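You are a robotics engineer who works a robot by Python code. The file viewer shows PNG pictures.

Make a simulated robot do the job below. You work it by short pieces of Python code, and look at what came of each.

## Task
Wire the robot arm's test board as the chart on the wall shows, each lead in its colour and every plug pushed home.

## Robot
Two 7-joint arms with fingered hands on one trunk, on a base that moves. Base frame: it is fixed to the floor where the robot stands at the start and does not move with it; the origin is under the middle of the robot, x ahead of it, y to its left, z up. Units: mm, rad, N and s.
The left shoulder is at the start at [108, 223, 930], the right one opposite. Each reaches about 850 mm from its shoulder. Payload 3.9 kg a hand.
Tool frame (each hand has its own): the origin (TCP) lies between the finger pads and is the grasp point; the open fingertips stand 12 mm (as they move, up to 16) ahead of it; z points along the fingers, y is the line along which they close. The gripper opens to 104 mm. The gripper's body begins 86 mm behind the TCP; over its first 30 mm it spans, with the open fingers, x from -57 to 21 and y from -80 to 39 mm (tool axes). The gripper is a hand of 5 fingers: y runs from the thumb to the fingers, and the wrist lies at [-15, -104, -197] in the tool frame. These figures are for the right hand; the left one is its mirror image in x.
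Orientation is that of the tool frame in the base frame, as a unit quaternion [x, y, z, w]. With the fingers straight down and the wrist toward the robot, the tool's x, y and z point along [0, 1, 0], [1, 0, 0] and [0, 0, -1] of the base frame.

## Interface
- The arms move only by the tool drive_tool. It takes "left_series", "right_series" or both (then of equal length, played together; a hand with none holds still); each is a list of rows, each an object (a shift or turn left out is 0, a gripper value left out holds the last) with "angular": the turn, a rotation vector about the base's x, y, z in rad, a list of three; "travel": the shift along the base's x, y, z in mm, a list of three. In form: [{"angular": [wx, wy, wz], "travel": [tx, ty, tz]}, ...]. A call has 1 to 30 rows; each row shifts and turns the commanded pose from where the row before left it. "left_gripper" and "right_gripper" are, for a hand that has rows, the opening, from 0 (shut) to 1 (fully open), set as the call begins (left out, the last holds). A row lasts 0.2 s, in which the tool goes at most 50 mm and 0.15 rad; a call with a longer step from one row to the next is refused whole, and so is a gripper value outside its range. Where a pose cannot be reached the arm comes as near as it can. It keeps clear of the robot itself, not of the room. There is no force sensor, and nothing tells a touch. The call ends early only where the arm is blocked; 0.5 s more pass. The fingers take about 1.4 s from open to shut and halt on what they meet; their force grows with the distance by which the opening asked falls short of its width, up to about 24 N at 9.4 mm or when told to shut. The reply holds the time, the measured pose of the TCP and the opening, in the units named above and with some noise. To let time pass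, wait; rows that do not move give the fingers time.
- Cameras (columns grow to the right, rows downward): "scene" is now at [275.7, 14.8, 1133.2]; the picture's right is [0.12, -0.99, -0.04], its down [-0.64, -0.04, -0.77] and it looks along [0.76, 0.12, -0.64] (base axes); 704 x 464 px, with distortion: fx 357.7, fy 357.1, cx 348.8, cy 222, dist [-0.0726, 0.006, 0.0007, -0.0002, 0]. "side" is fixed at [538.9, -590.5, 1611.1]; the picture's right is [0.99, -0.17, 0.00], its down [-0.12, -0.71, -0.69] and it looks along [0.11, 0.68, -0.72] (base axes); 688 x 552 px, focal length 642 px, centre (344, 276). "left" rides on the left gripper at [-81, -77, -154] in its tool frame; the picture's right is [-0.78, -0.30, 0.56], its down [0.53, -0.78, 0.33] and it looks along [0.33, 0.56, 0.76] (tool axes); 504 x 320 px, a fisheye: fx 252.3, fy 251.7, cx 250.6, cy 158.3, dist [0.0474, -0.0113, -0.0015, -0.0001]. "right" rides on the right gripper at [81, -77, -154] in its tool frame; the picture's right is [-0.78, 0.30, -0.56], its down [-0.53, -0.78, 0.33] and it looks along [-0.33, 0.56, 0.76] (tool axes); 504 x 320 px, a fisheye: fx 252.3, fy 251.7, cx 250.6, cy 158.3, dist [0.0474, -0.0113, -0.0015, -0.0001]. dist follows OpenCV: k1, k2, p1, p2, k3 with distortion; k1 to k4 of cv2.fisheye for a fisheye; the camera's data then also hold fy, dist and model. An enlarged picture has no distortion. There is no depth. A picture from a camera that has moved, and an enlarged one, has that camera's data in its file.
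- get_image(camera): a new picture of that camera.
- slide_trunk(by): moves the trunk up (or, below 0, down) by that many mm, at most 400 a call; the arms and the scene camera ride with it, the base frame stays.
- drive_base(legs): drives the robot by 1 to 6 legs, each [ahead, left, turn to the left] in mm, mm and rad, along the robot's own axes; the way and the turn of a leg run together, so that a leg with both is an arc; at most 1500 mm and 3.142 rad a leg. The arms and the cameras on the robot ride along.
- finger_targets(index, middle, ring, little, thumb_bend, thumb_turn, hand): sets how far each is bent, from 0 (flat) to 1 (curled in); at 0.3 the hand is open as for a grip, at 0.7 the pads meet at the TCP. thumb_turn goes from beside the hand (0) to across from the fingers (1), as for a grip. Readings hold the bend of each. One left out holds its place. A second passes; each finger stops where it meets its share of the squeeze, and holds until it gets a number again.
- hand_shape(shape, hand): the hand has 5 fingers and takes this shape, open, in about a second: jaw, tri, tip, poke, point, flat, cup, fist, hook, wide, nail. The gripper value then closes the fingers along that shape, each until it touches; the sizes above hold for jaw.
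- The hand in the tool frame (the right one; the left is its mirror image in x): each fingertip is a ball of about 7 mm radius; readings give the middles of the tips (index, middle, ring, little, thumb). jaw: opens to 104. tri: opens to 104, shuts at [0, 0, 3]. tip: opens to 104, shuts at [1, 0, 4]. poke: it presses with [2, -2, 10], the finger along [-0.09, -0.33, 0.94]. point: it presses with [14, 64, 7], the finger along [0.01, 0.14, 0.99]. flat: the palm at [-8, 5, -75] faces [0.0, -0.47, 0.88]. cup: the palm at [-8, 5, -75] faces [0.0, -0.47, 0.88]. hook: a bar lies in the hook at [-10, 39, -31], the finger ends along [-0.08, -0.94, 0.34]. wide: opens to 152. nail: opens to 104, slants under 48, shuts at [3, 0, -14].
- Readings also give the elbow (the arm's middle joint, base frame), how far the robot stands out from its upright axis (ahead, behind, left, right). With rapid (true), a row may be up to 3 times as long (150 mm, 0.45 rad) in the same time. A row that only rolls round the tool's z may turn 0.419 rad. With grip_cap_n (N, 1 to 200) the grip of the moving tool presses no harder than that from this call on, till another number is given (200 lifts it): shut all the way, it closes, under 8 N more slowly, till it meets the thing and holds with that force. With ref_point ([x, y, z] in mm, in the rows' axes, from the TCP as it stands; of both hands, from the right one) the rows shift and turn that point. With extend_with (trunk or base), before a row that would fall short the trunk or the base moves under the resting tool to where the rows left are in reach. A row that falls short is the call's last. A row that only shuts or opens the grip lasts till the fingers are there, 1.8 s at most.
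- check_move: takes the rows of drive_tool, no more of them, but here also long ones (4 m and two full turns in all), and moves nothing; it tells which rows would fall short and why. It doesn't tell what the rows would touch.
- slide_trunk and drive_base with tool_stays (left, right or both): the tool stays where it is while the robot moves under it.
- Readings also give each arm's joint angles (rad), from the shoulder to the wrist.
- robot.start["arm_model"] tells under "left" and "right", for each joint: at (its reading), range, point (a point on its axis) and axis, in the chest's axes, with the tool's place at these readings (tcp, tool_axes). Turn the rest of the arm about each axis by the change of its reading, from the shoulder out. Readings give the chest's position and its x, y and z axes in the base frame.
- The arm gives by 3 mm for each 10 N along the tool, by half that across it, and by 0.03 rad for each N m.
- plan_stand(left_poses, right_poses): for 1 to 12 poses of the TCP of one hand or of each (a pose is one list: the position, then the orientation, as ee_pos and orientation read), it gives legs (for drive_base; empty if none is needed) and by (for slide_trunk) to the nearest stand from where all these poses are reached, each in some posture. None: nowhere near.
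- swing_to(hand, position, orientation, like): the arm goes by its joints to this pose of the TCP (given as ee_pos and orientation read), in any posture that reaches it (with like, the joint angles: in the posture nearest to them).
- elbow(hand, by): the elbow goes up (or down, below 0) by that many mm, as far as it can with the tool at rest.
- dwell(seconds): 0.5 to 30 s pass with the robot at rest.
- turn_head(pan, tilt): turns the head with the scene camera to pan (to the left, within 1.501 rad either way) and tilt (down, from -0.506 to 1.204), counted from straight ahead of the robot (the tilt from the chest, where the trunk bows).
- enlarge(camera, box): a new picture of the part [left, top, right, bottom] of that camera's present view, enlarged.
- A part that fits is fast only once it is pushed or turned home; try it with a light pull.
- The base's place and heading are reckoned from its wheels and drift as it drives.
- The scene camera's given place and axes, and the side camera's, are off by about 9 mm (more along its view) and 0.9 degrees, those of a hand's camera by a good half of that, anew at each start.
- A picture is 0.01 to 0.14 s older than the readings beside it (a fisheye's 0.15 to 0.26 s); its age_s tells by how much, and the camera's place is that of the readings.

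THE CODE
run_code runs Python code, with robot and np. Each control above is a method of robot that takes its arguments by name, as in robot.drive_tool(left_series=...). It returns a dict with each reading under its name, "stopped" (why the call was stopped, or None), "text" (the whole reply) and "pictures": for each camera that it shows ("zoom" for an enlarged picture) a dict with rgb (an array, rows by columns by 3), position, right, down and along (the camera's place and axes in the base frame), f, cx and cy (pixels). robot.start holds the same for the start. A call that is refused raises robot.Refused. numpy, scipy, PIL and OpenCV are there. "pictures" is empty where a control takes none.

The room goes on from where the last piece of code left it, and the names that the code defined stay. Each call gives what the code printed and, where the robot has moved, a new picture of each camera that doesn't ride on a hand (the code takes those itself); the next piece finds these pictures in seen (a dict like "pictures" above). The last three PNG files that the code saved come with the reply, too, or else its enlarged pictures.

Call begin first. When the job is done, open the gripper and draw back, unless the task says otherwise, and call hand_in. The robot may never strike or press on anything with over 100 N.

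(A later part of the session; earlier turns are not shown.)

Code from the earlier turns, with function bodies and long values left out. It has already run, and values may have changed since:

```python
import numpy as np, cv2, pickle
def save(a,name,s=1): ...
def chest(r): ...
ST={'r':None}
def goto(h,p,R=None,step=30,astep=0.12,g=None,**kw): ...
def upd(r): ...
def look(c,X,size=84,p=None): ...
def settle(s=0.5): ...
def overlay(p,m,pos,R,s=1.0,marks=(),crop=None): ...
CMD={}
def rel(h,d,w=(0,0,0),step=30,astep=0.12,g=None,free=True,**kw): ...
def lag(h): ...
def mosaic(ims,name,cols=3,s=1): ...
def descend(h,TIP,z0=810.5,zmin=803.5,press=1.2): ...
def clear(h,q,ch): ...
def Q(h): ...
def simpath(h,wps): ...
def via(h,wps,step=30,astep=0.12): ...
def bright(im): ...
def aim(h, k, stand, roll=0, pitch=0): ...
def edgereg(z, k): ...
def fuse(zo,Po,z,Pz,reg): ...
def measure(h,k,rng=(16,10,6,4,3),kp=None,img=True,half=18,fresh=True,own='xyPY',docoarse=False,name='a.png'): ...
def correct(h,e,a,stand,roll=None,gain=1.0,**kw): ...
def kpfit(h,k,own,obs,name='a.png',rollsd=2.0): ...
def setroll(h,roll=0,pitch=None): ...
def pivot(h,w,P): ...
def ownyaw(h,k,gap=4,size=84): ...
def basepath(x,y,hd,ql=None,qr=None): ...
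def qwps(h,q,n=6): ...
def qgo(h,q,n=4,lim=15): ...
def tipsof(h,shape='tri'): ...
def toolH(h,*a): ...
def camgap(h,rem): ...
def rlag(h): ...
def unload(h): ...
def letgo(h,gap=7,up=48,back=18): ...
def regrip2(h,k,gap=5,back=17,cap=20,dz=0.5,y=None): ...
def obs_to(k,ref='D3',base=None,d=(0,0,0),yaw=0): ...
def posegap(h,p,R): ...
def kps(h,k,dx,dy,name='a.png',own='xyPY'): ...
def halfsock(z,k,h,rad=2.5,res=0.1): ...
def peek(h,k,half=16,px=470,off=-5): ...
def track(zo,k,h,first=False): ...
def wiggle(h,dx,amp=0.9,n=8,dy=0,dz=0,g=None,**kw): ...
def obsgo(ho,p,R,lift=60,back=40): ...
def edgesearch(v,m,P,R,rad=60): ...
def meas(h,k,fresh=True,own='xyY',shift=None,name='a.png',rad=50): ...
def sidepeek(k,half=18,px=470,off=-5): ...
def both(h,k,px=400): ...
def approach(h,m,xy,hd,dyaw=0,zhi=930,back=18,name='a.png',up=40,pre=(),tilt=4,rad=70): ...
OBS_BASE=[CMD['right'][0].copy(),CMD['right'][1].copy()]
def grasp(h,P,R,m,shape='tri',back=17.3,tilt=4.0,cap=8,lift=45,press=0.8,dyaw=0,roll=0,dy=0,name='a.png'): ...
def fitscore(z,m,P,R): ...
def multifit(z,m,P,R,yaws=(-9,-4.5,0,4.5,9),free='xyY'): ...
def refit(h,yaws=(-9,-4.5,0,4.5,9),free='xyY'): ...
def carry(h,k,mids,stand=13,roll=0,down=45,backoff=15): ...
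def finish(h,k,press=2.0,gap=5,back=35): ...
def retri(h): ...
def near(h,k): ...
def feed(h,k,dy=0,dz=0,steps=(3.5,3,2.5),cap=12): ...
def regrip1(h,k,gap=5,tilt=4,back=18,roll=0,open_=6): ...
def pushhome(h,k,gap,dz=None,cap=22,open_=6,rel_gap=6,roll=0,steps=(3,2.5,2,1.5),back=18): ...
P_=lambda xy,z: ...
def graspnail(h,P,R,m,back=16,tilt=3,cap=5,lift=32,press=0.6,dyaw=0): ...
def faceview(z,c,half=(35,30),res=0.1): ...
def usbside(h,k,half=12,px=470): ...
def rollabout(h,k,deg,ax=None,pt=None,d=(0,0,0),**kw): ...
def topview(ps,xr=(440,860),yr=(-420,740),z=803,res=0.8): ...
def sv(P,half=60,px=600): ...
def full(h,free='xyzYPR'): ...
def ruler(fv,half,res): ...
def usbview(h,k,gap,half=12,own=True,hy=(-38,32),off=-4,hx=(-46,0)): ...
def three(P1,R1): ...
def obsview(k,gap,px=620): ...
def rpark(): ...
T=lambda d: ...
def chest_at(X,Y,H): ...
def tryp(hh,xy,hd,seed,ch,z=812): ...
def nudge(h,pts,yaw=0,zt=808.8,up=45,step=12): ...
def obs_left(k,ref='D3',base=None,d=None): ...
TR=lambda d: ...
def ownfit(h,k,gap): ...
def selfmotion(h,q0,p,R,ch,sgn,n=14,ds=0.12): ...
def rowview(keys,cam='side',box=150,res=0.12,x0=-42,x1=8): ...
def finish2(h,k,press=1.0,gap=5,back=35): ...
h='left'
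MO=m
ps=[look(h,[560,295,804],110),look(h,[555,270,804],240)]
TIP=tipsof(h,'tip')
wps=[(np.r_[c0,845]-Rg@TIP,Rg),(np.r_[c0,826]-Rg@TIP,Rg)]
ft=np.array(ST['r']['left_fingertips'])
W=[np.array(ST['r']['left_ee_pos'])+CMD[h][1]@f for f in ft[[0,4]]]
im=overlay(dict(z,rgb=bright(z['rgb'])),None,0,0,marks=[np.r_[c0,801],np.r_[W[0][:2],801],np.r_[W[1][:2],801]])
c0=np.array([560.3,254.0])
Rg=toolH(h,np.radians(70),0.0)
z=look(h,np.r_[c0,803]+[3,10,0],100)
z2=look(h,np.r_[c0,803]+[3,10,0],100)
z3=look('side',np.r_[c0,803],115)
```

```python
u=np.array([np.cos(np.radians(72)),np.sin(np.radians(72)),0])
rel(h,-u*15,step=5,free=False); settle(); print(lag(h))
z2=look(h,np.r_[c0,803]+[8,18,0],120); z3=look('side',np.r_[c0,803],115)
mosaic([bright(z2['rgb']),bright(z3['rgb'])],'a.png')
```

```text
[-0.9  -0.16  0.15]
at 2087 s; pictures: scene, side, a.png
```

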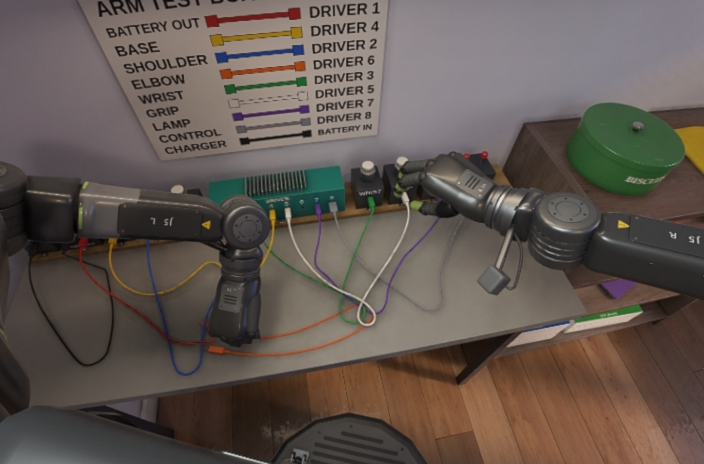

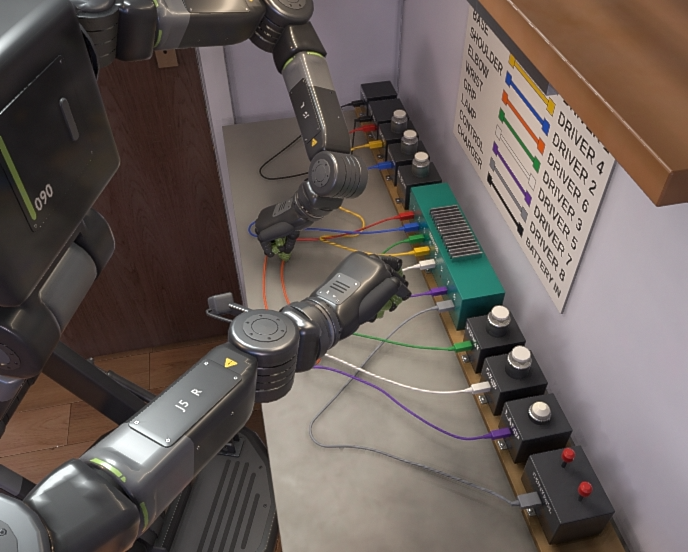

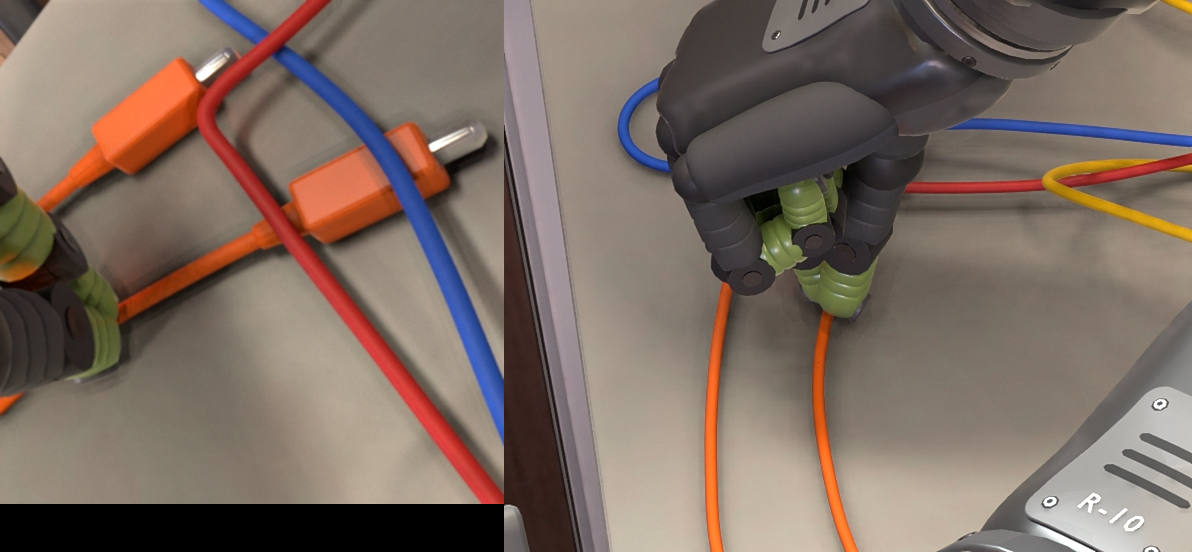

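```python
tz=lambda:(CMD[h][0]+CMD[h][1]@TIP)[2]
print(tz(),CMD[h][0])
for i in range(4):
    rel(h,[0,0,-1.2],free=False); settle(); print(round(tz(),1),lag(h).round(1))
    if lag(h)[2]>1.6: break
u=np.array([np.cos(np.radians(76)),np.sin(np.radians(76)),0])
rel(h,-u*14,step=4,free=False); settle(); print(lag(h))
z2=look(h,np.r_[c0,803]+[8,18,0],120); z3=look('side',np.r_[c0,803],115)
mosaic([bright(z2['rgb']),bright(z3['rgb'])],'a.png')
```

```text
810.95 [554.7  239.86 814.35]
809.8 [ 0.5  1.1 -0.3]
808.6 [ 1.5 -0.2  1.3]
807.3 [ 1.4 -0.4  2.4]
[-0.31  0.72  2.15]
at 2091 s; pictures: scene, side, a.png
```

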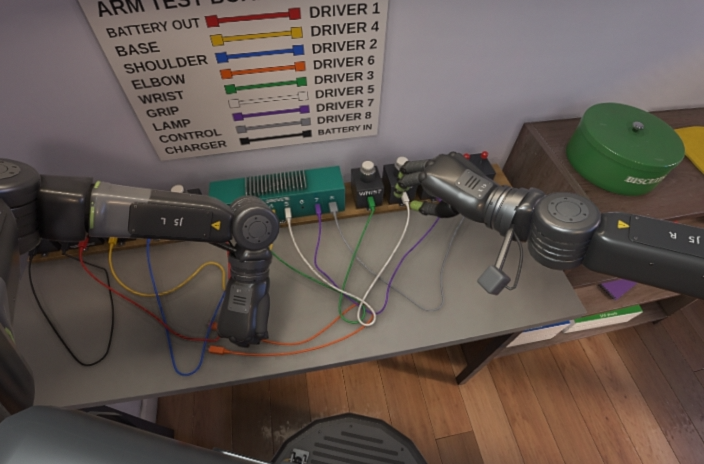

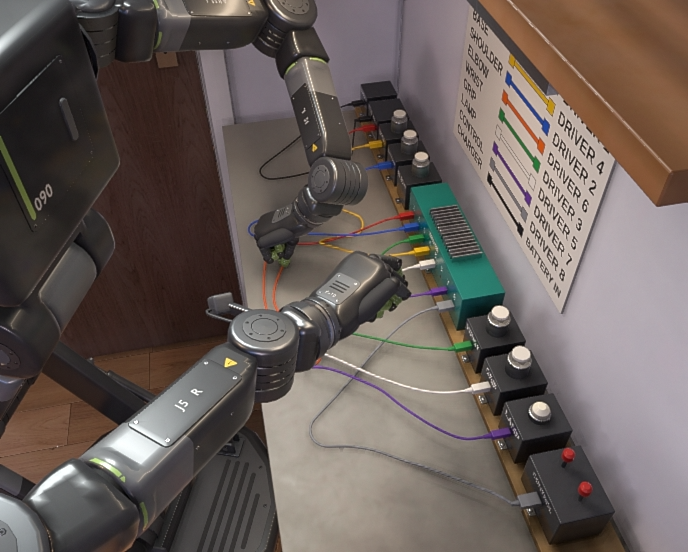

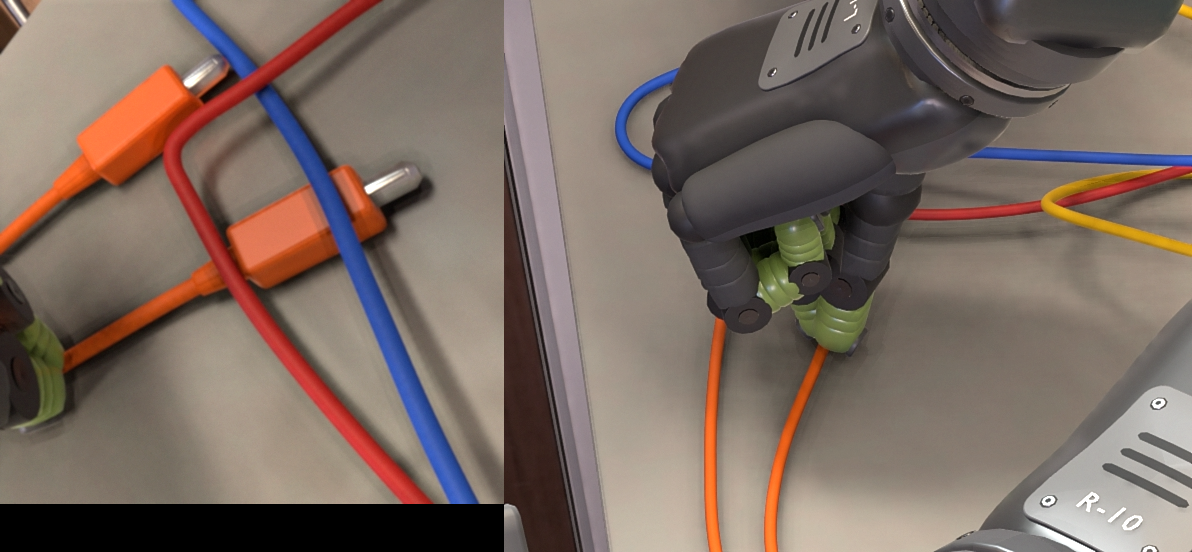

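```python
u=np.array([np.cos(np.radians(88)),np.sin(np.radians(88)),0])
rel(h,-u*25,step=5,free=False); settle(); print(lag(h),CMD[h][0])
z2=look(h,[565,255,805],140); z3=look('side',np.r_[c0,803],150); z4=look('scene',[620,270,810],230)
mosaic([bright(z2['rgb']),bright(z3['rgb']),z4['rgb']],'a.png')
```

```text
[1.06 1.41 1.65] [550.44 201.29 810.75]
at 2093 s; pictures: scene, side, a.png
```

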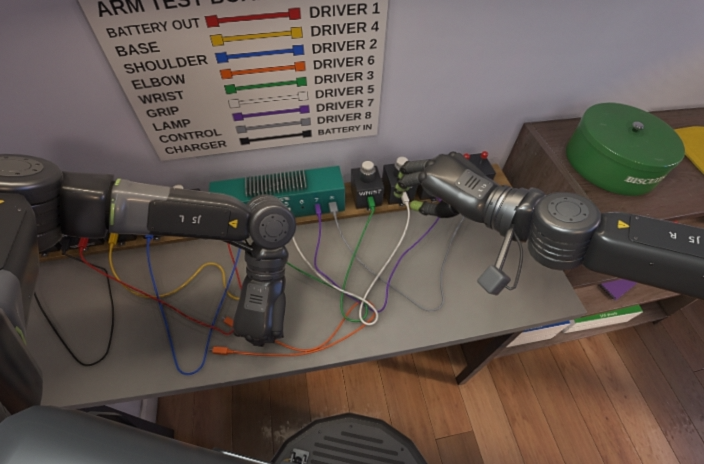

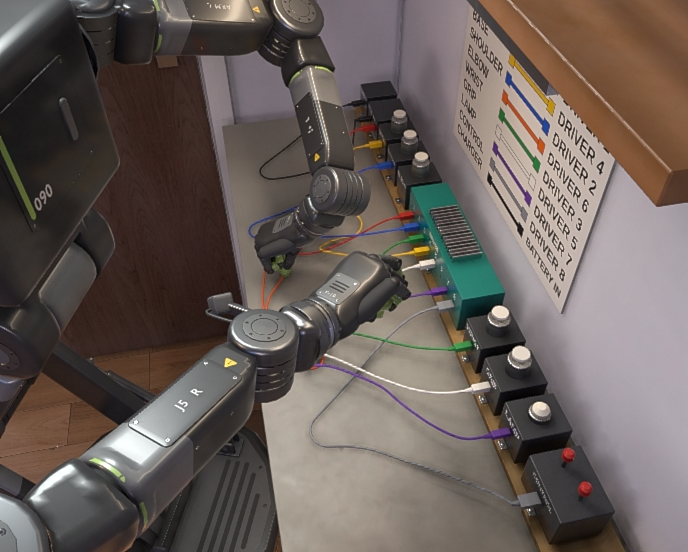

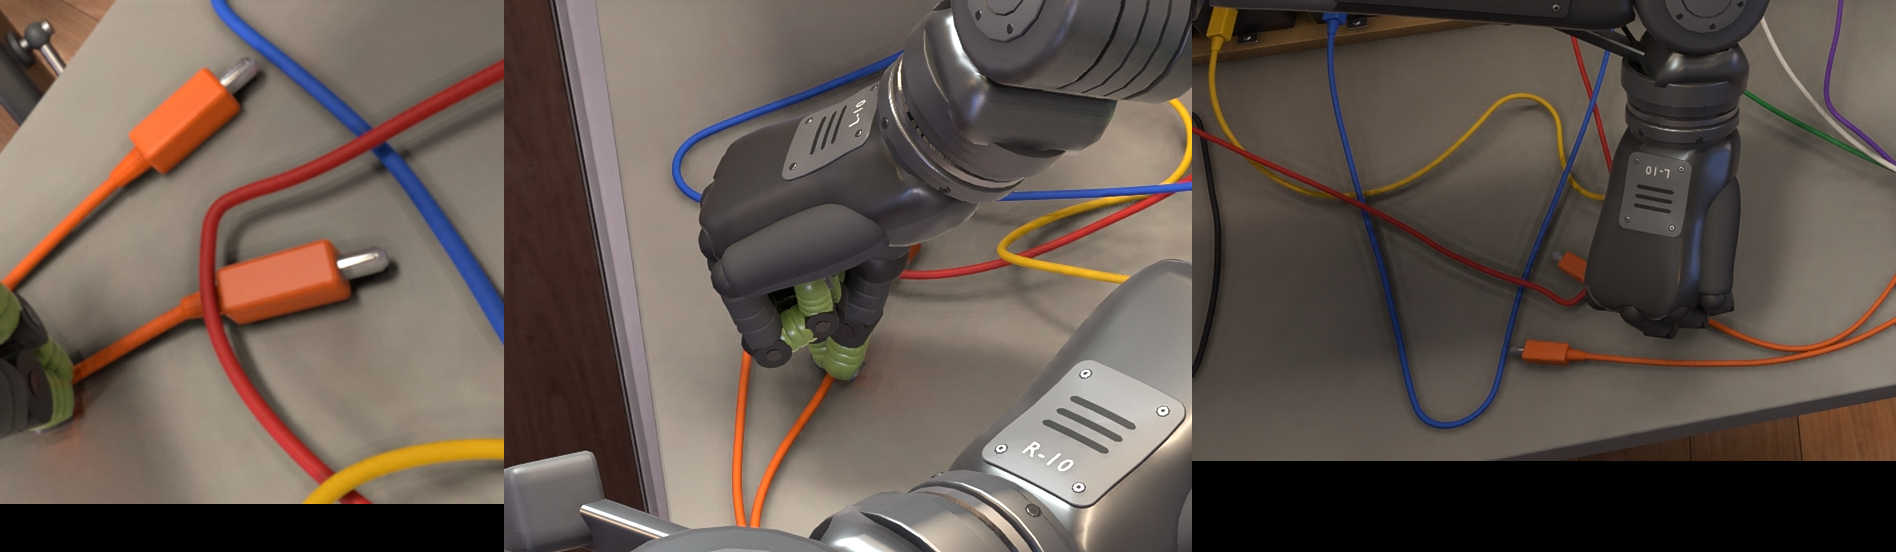

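```python
ims=[]
u=np.array([np.cos(np.radians(95)),np.sin(np.radians(95)),0])
for i in range(2):
    rel(h,-u*7,step=4,free=False); settle(); l=lag(h); print(l.round(1))
    ims.append(bright(look(h,[562,245,805],140)['rgb']))
    if l[1]>2.6: break
z4=look('scene',[660,370,810],330)
mosaic(ims+[z4['rgb']],'a.png')
```

```text
[ 0.2 -0.   1.8]
[-0.6  0.8  3.1]
at 2096 s; pictures: scene, side, a.png
```

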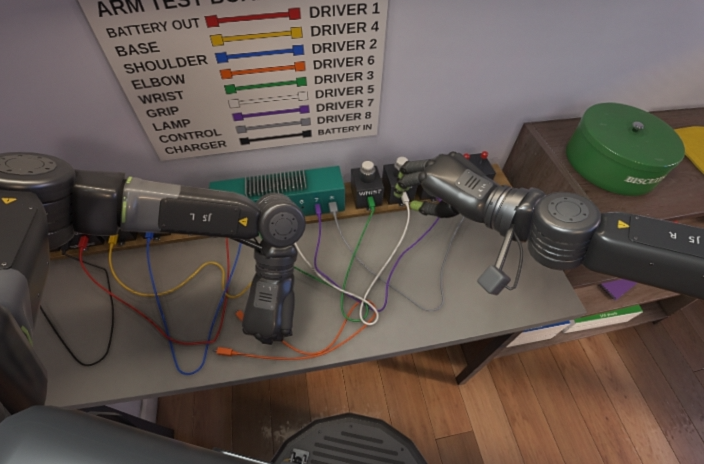

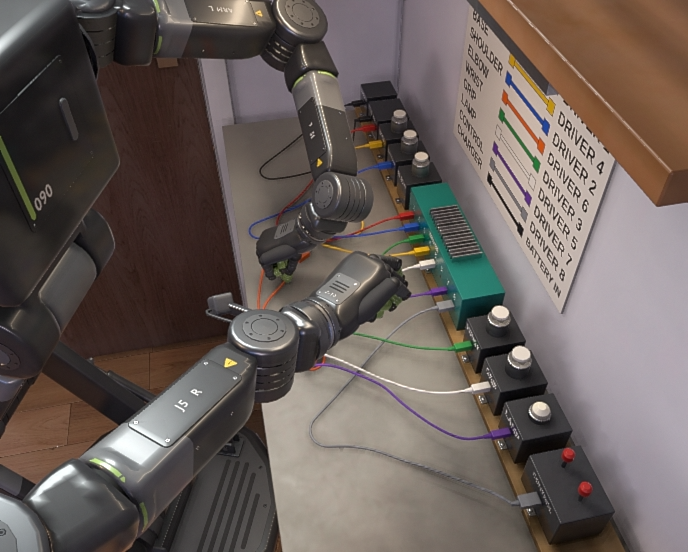

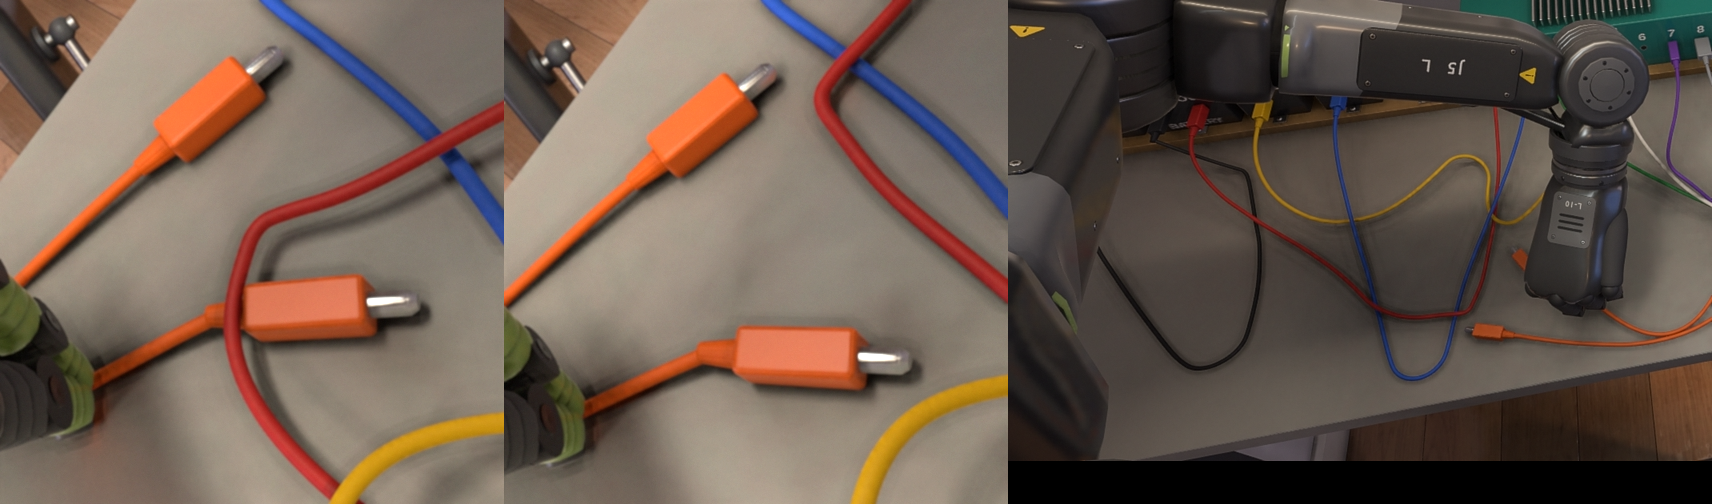

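```python
rel(h,[0,0,5],step=2.5,free=False); rel(h,[0,0,0],g=14/104); settle(); rel(h,[0,0,18],step=6); settle()
z=look(h,CMD[h][0]+[0,5,-10],140); z3=look('side',CMD[h][0]+[0,0,-15],115)
mosaic([bright(z['rgb']),bright(z3['rgb'])],'b.png')
ps=[look(h,[570,240,804],130),look(h,[560,230,804],240)]
im=topview(ps,xr=(480,660),yr=(130,340),res=0.22,z=808); save(bright(im),'a.png')
```

```text
at 2100 s; pictures: scene, side, b.png, a.png
```

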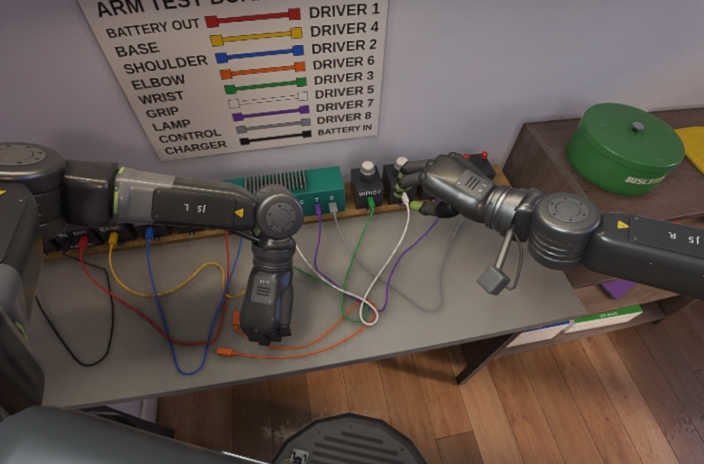

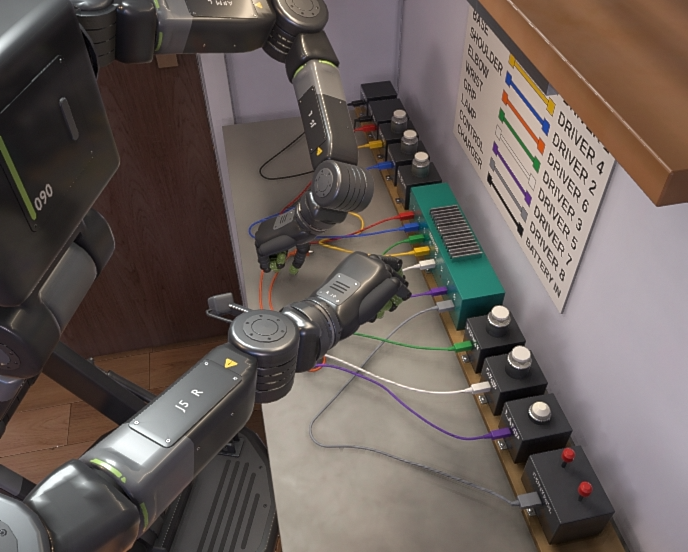

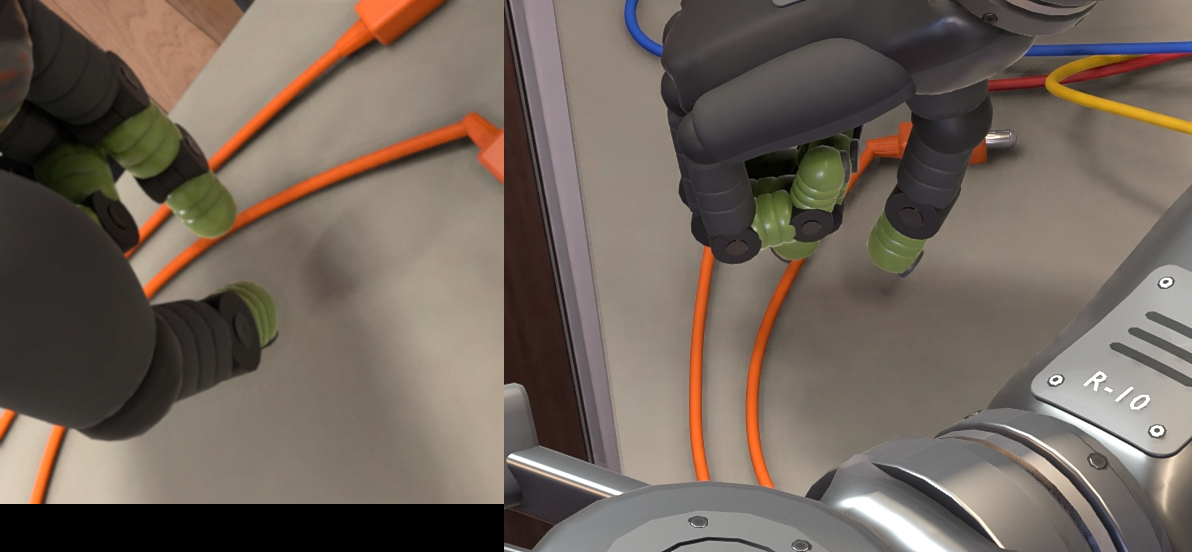

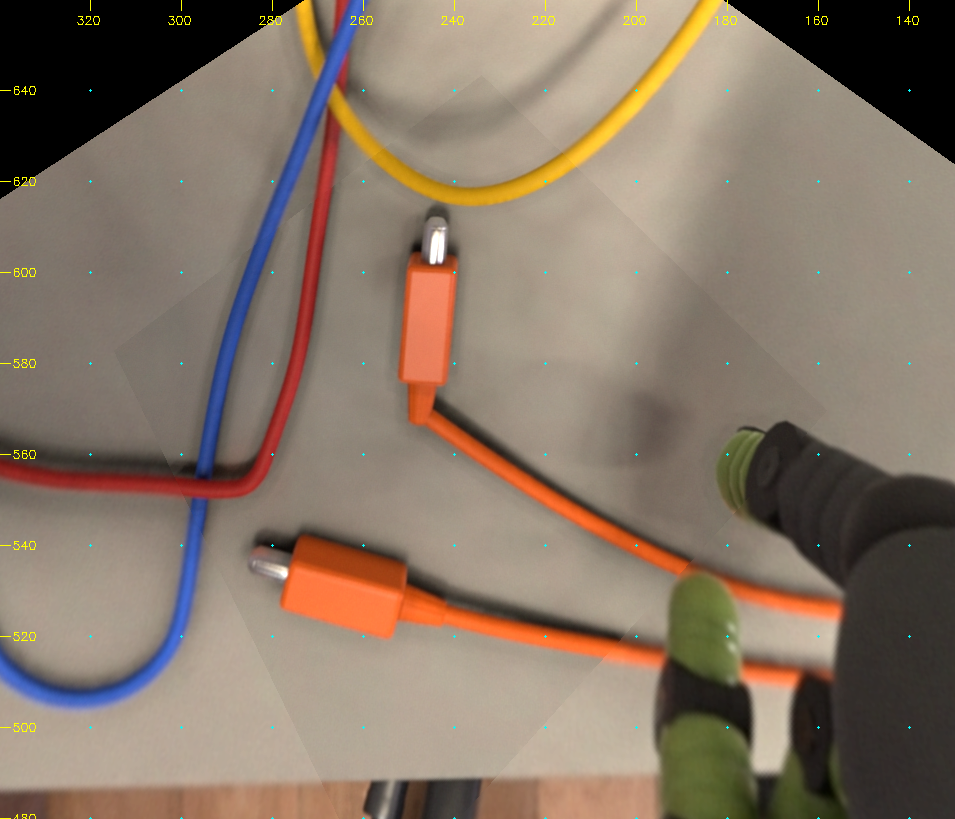

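```python
rel(h,[0,0,50],step=20)
upd(robot.hand_shape(shape='tri',hand=h)); rel(h,[0,0,0],g=18/104,grip_cap_n=8); m=MO
P1,R1=approach(h,m,(602,245),-4,zhi=885,pre=[([565,215,885],T(35))])
```

```text
[(107, (137, 'table'), np.float64(0.0)), (114, (136, 'shelf'), np.float64(0.0)), (158, (103, 'table'), np.float64(0.1))] [ 1.41  0.74 -2.1   2.17 -1.95  1.78  0.3 ] ['every row is in reach']
fit n 106 inl 0.69 pos [600.72 245.03 804.5 ] ypr [-5.47 -0.    0.  ] {}
[ 1.47  0.71 -2.16  2.18 -1.92  1.73  0.32] (np.float64(29.96492272891942), 'table')
at 2107 s; pictures: scene, side, a.png
```

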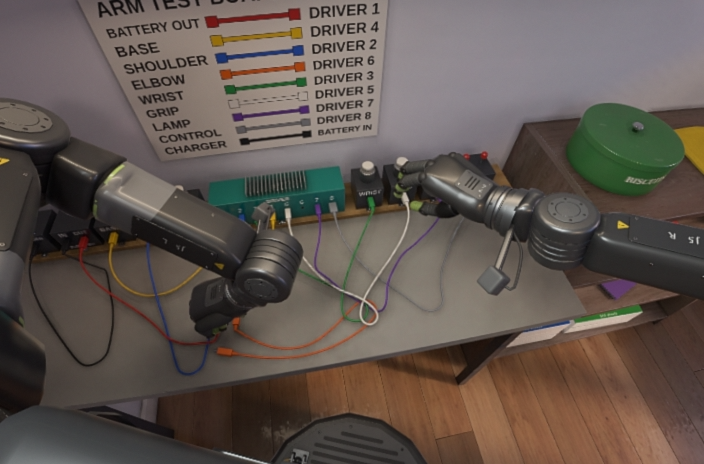

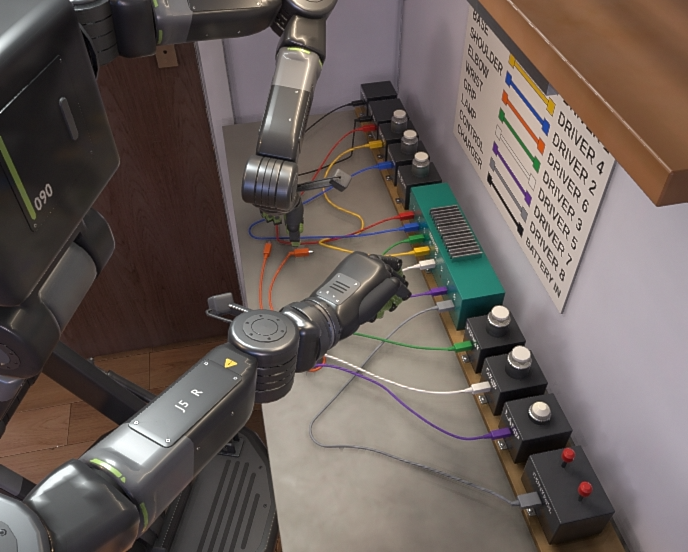

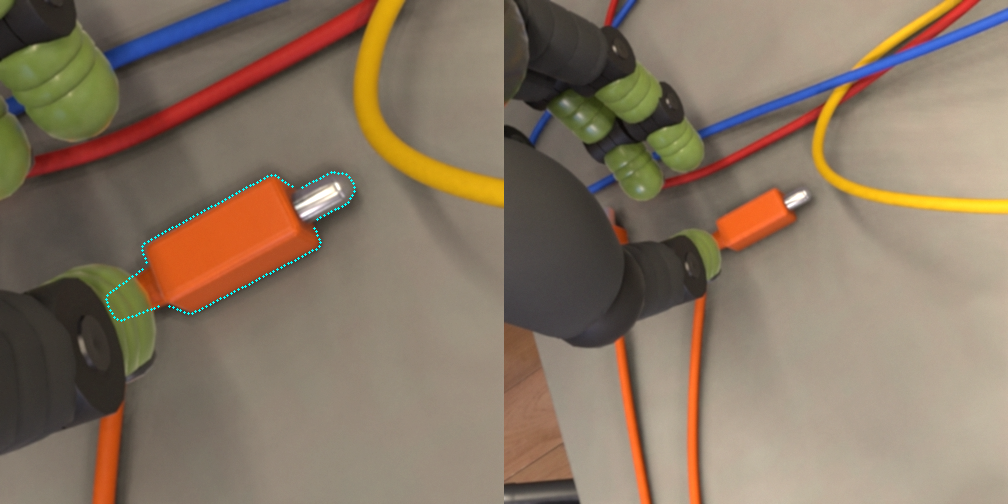

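```python
rel(h,[0,0,0],g=16.5/104)
grasp(h,P1,R1,m,back=17.3,tilt=4,lift=25,dy=-0.5)
z3=look('side',[585,255,815],115); z4=look('right',[585,255,815],70); mosaic([bright(z3['rgb']),bright(z4['rgb'])],'b.png')
```

```text
descend [(810.0, 0.4), (808.5, -0.4), (807.0, 1.1), (805.5, 2.5), (804.0, 4.2)] contact 808.1
fit n 64 inl 0.73 pos [598.38 245.01 804.5 ] ypr [-16.42  -0.     0.  ] {}
width 10.4
multifit 133 [600.31 245.09 828.28] [-5.2  0.2 -0.1]
[ 15.31  24.95 200.15]
at 2116 s; pictures: scene, side, a.png, b.png
```

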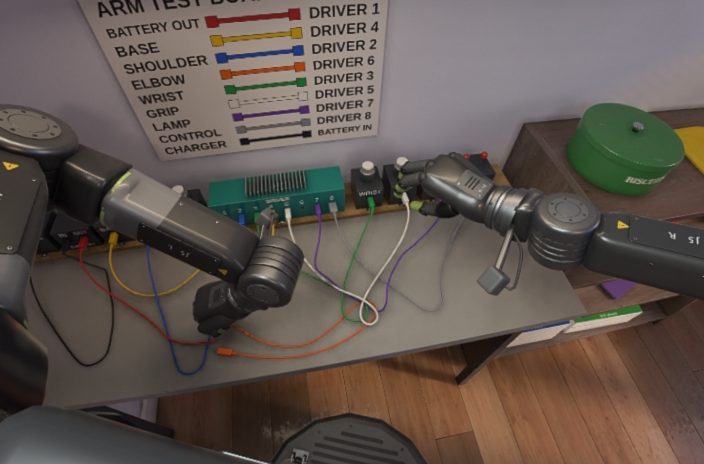

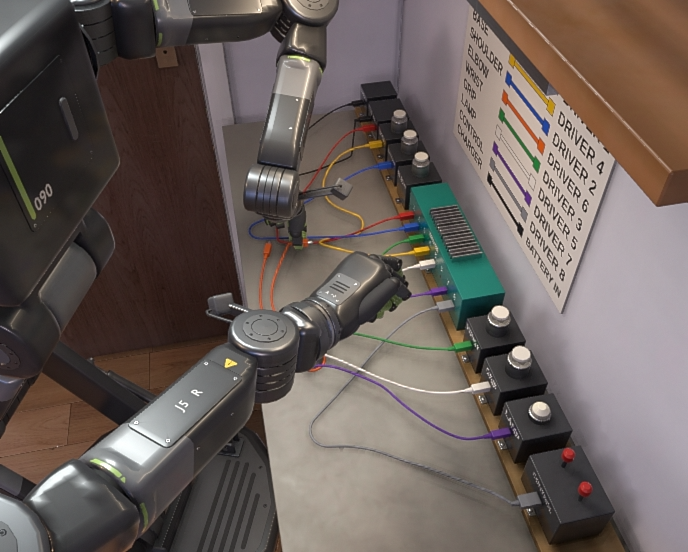

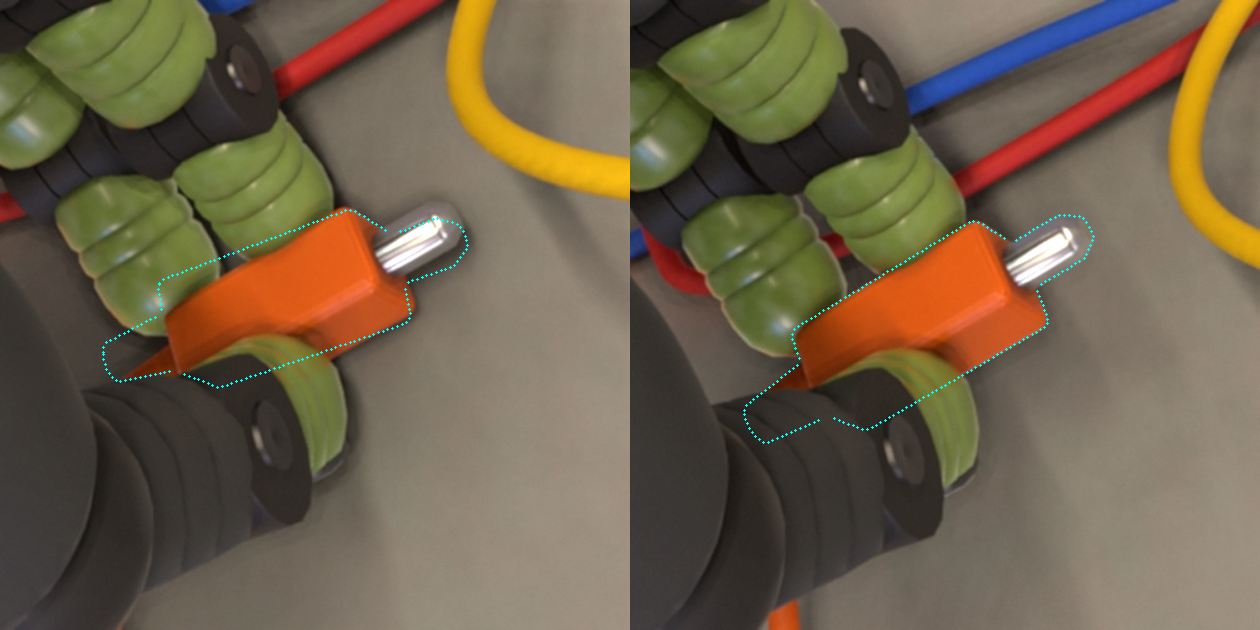

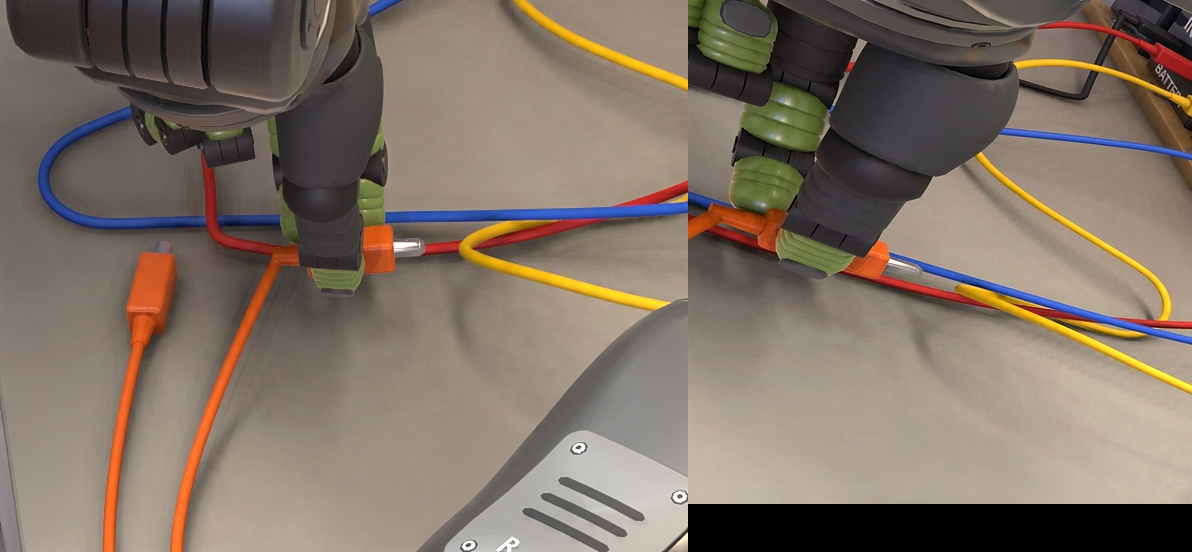

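```python
rel(h,[0,0,0],g=0.0,grip_cap_n=9); k='EL'
z0=look('scene',[590,40,805],170)['rgb']
wps=[([585,255,885],T(-4)),([630,310,895],T(0))]
if simpath(h,wps): via(h,wps,step=12)
settle(); print(lag(h)); z1=look('scene',[590,40,805],170)['rgb']
mosaic([z0,z1],'a.png')
```

```text
[(158, (98, 'table'), np.float64(0.0)), (170, (113, 'shelf'), np.float64(0.0))] [ 1.63  0.98 -2.17  2.16 -1.91  1.75  0.07] ['every row is in reach']
[ 0.17 -0.95  0.45]
at 2120 s; pictures: scene, side, a.png
```

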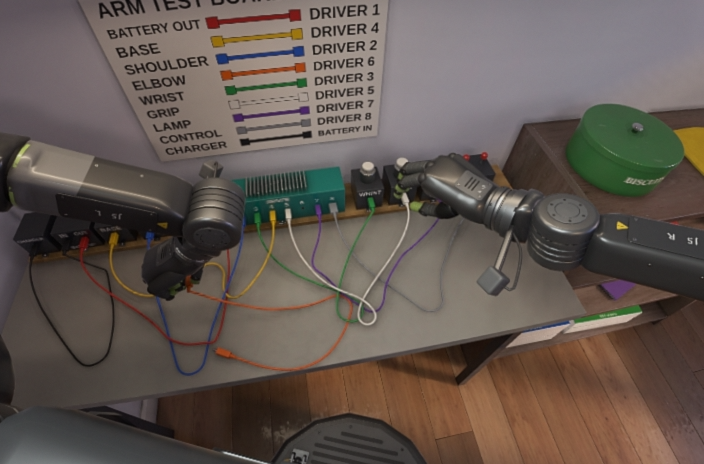

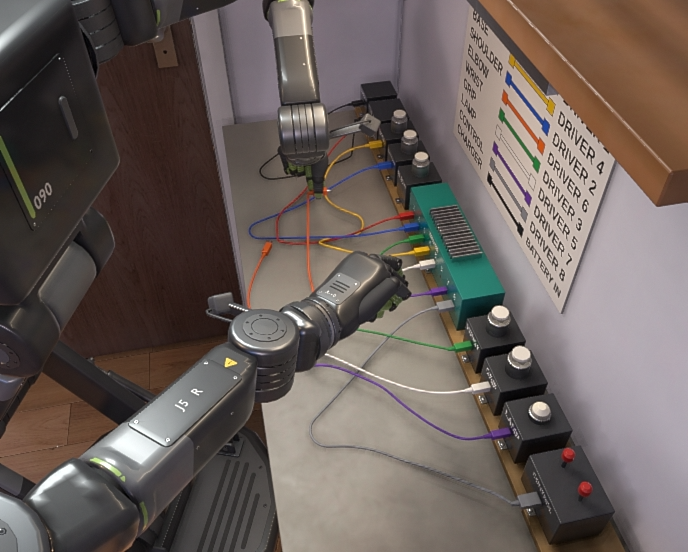

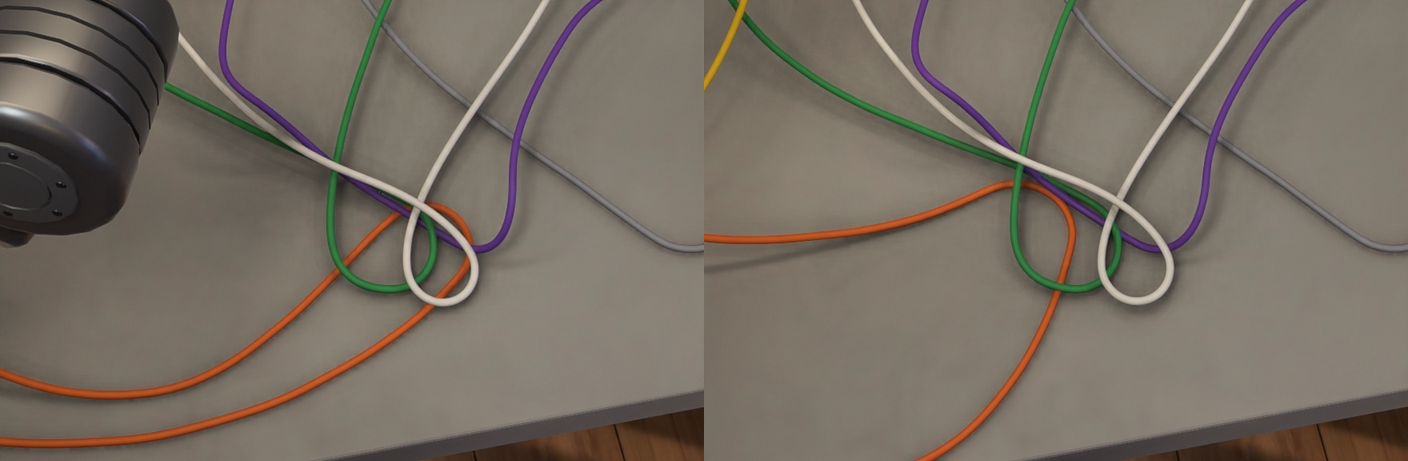

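```python
wps=[([680,345,890],T(0)),([715,348,888],T(1))]
if simpath(h,wps): via(h,wps,step=12)
settle(); print(lag(h)); z1=look('scene',[570,150,805],260)['rgb']; im=refit(h,yaws=(-4,0,4))
mosaic([z1,im],'a.png')
```

```text
[(201, (112, 'shelf'), np.float64(0.0)), (224, (89, 'back'), np.float64(0.1))] [ 1.65  1.01 -2.17  1.88 -1.95  1.65 -0.23] ['every row is in reach']
[-1.23  1.12 -0.22]
multifit 125 [730.72 350.56 880.25] [ 0.9  0.2 -0.2]
[ 15.22  25.42 199.99]
at 2123 s; pictures: scene, side, a.png
```

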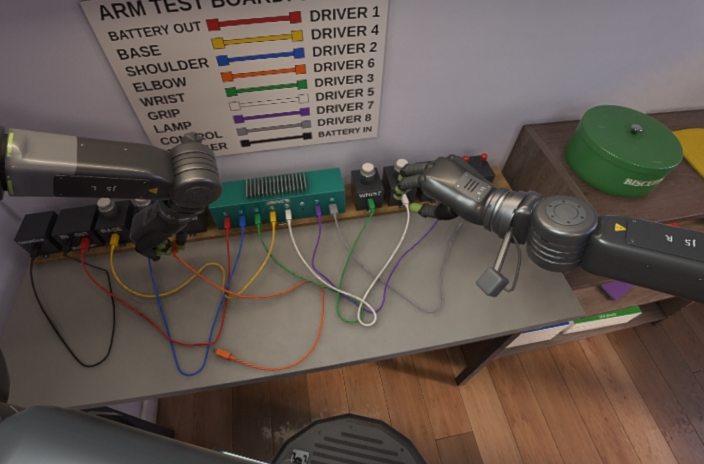

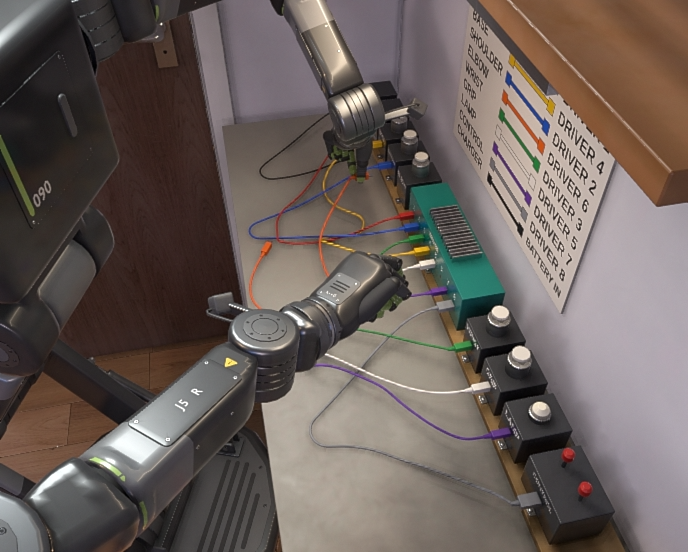

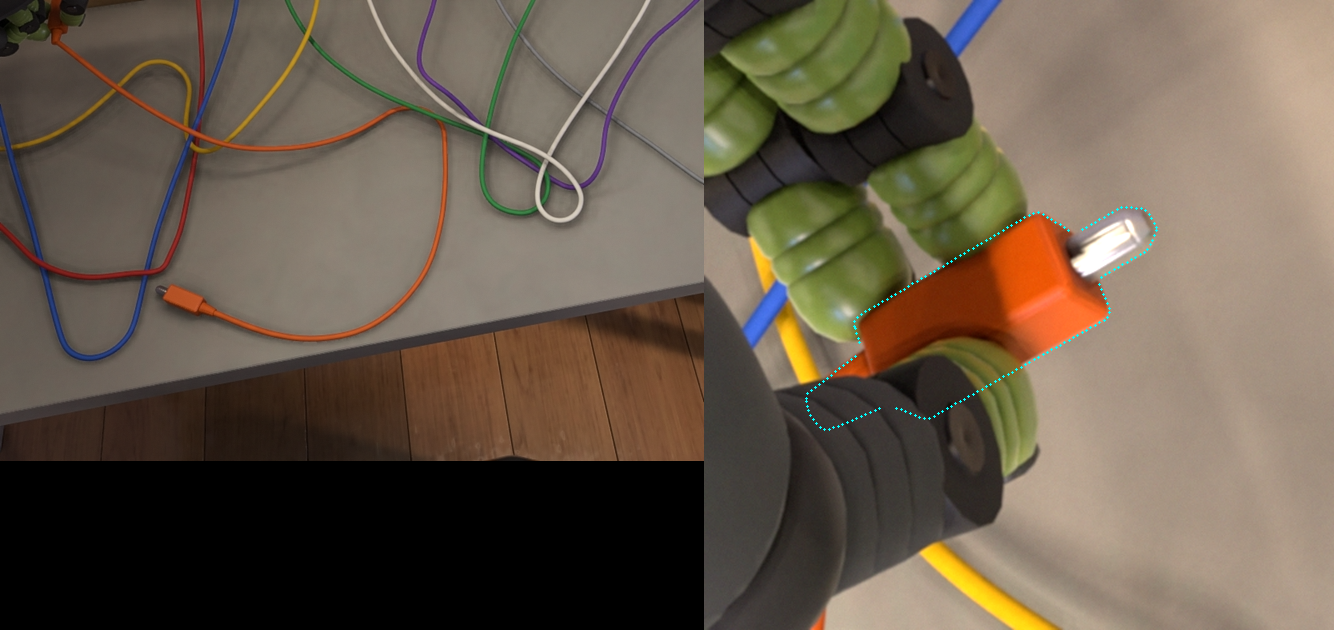

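```python
po,Ro=obs_to(k,'BASE',OBS_BASE); print(po)
wps=[(np.r_[po[0]-35,po[1]-25,965],Ro),(po,Ro)]
if simpath('right',wps):
    via('right',wps,step=35); print(Q('right'),clear('right',Q('right'),chest(ST['r'])))
    e,a=carry(h,k,[],stand=12,down=25)
```

```text
[739.03  96.78 912.15]
[(113, (148, 'boxes'), np.float64(0.0)), (115, (87, 'boxes'), np.float64(0.0))] [ 0.93  0.23 -1.43  1.3  -0.45  0.17  1.36] ['every row is in reach']
[ 0.96  0.24 -1.46  1.33 -0.38  0.14  1.33] (np.float64(45.634197846331475), 'boxes')
hand ypr [1.7 4.1 0.2]
[(110, (59, 'back'), np.float64(0.1)), (93, (40, 'boxes'), np.float64(0.1))] [ 1.57  0.91 -2.15  1.65 -1.94  1.57 -0.31] ['every row is in reach']
sock 0.78 tip [-9.7  -1.59  1.17] ypr [-0.2  0.2 -0.2] own shift [ 0.  -0.1 -0.1] edge (1.3, 38, 42) w 10.2 depth 199.0
at 2129 s; pictures: scene, side, a.png
```

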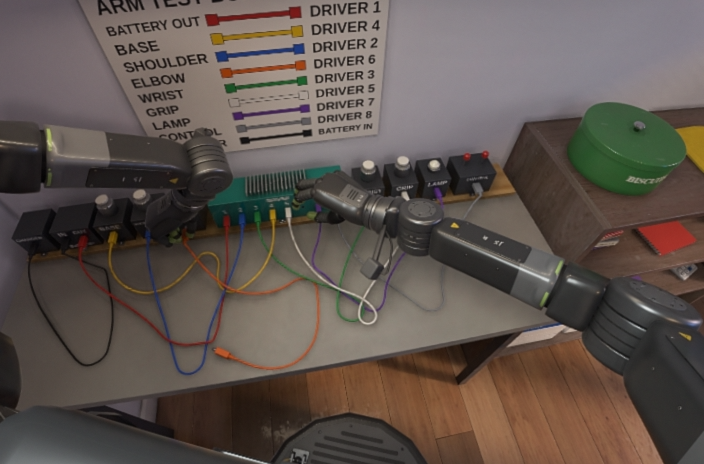

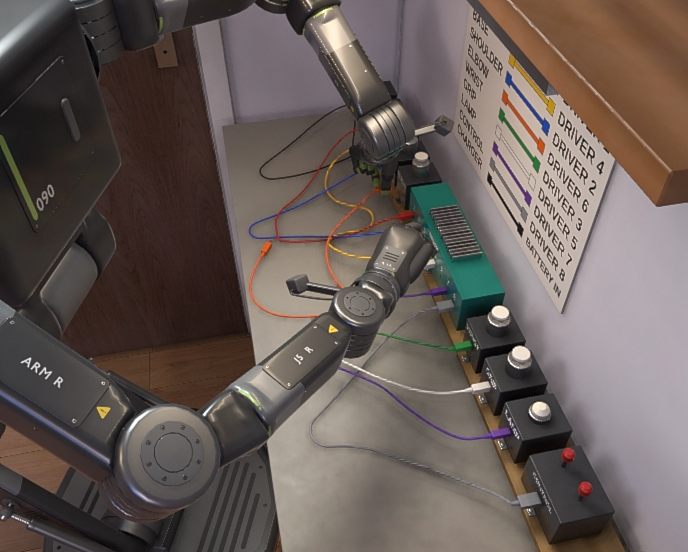

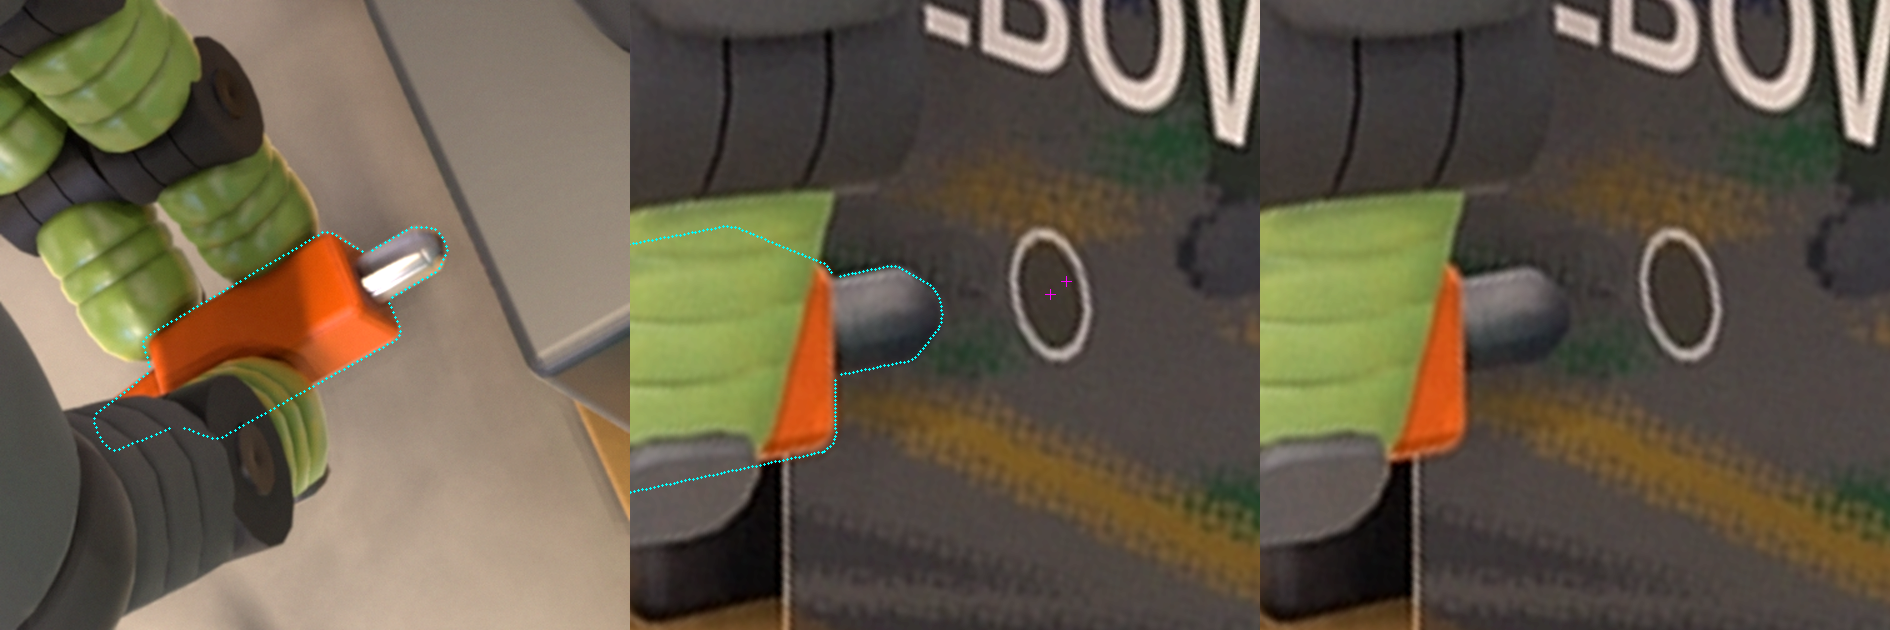

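```python
e=np.array([-9.7,-1.25,1.0]); correct(h,e,a*0,2.5); near(h,k)
```

```text
lag [ 0.3 -0.6 -0.5] w 10.2 s 0.68
at 2130 s; pictures: scene, side, a.png
```

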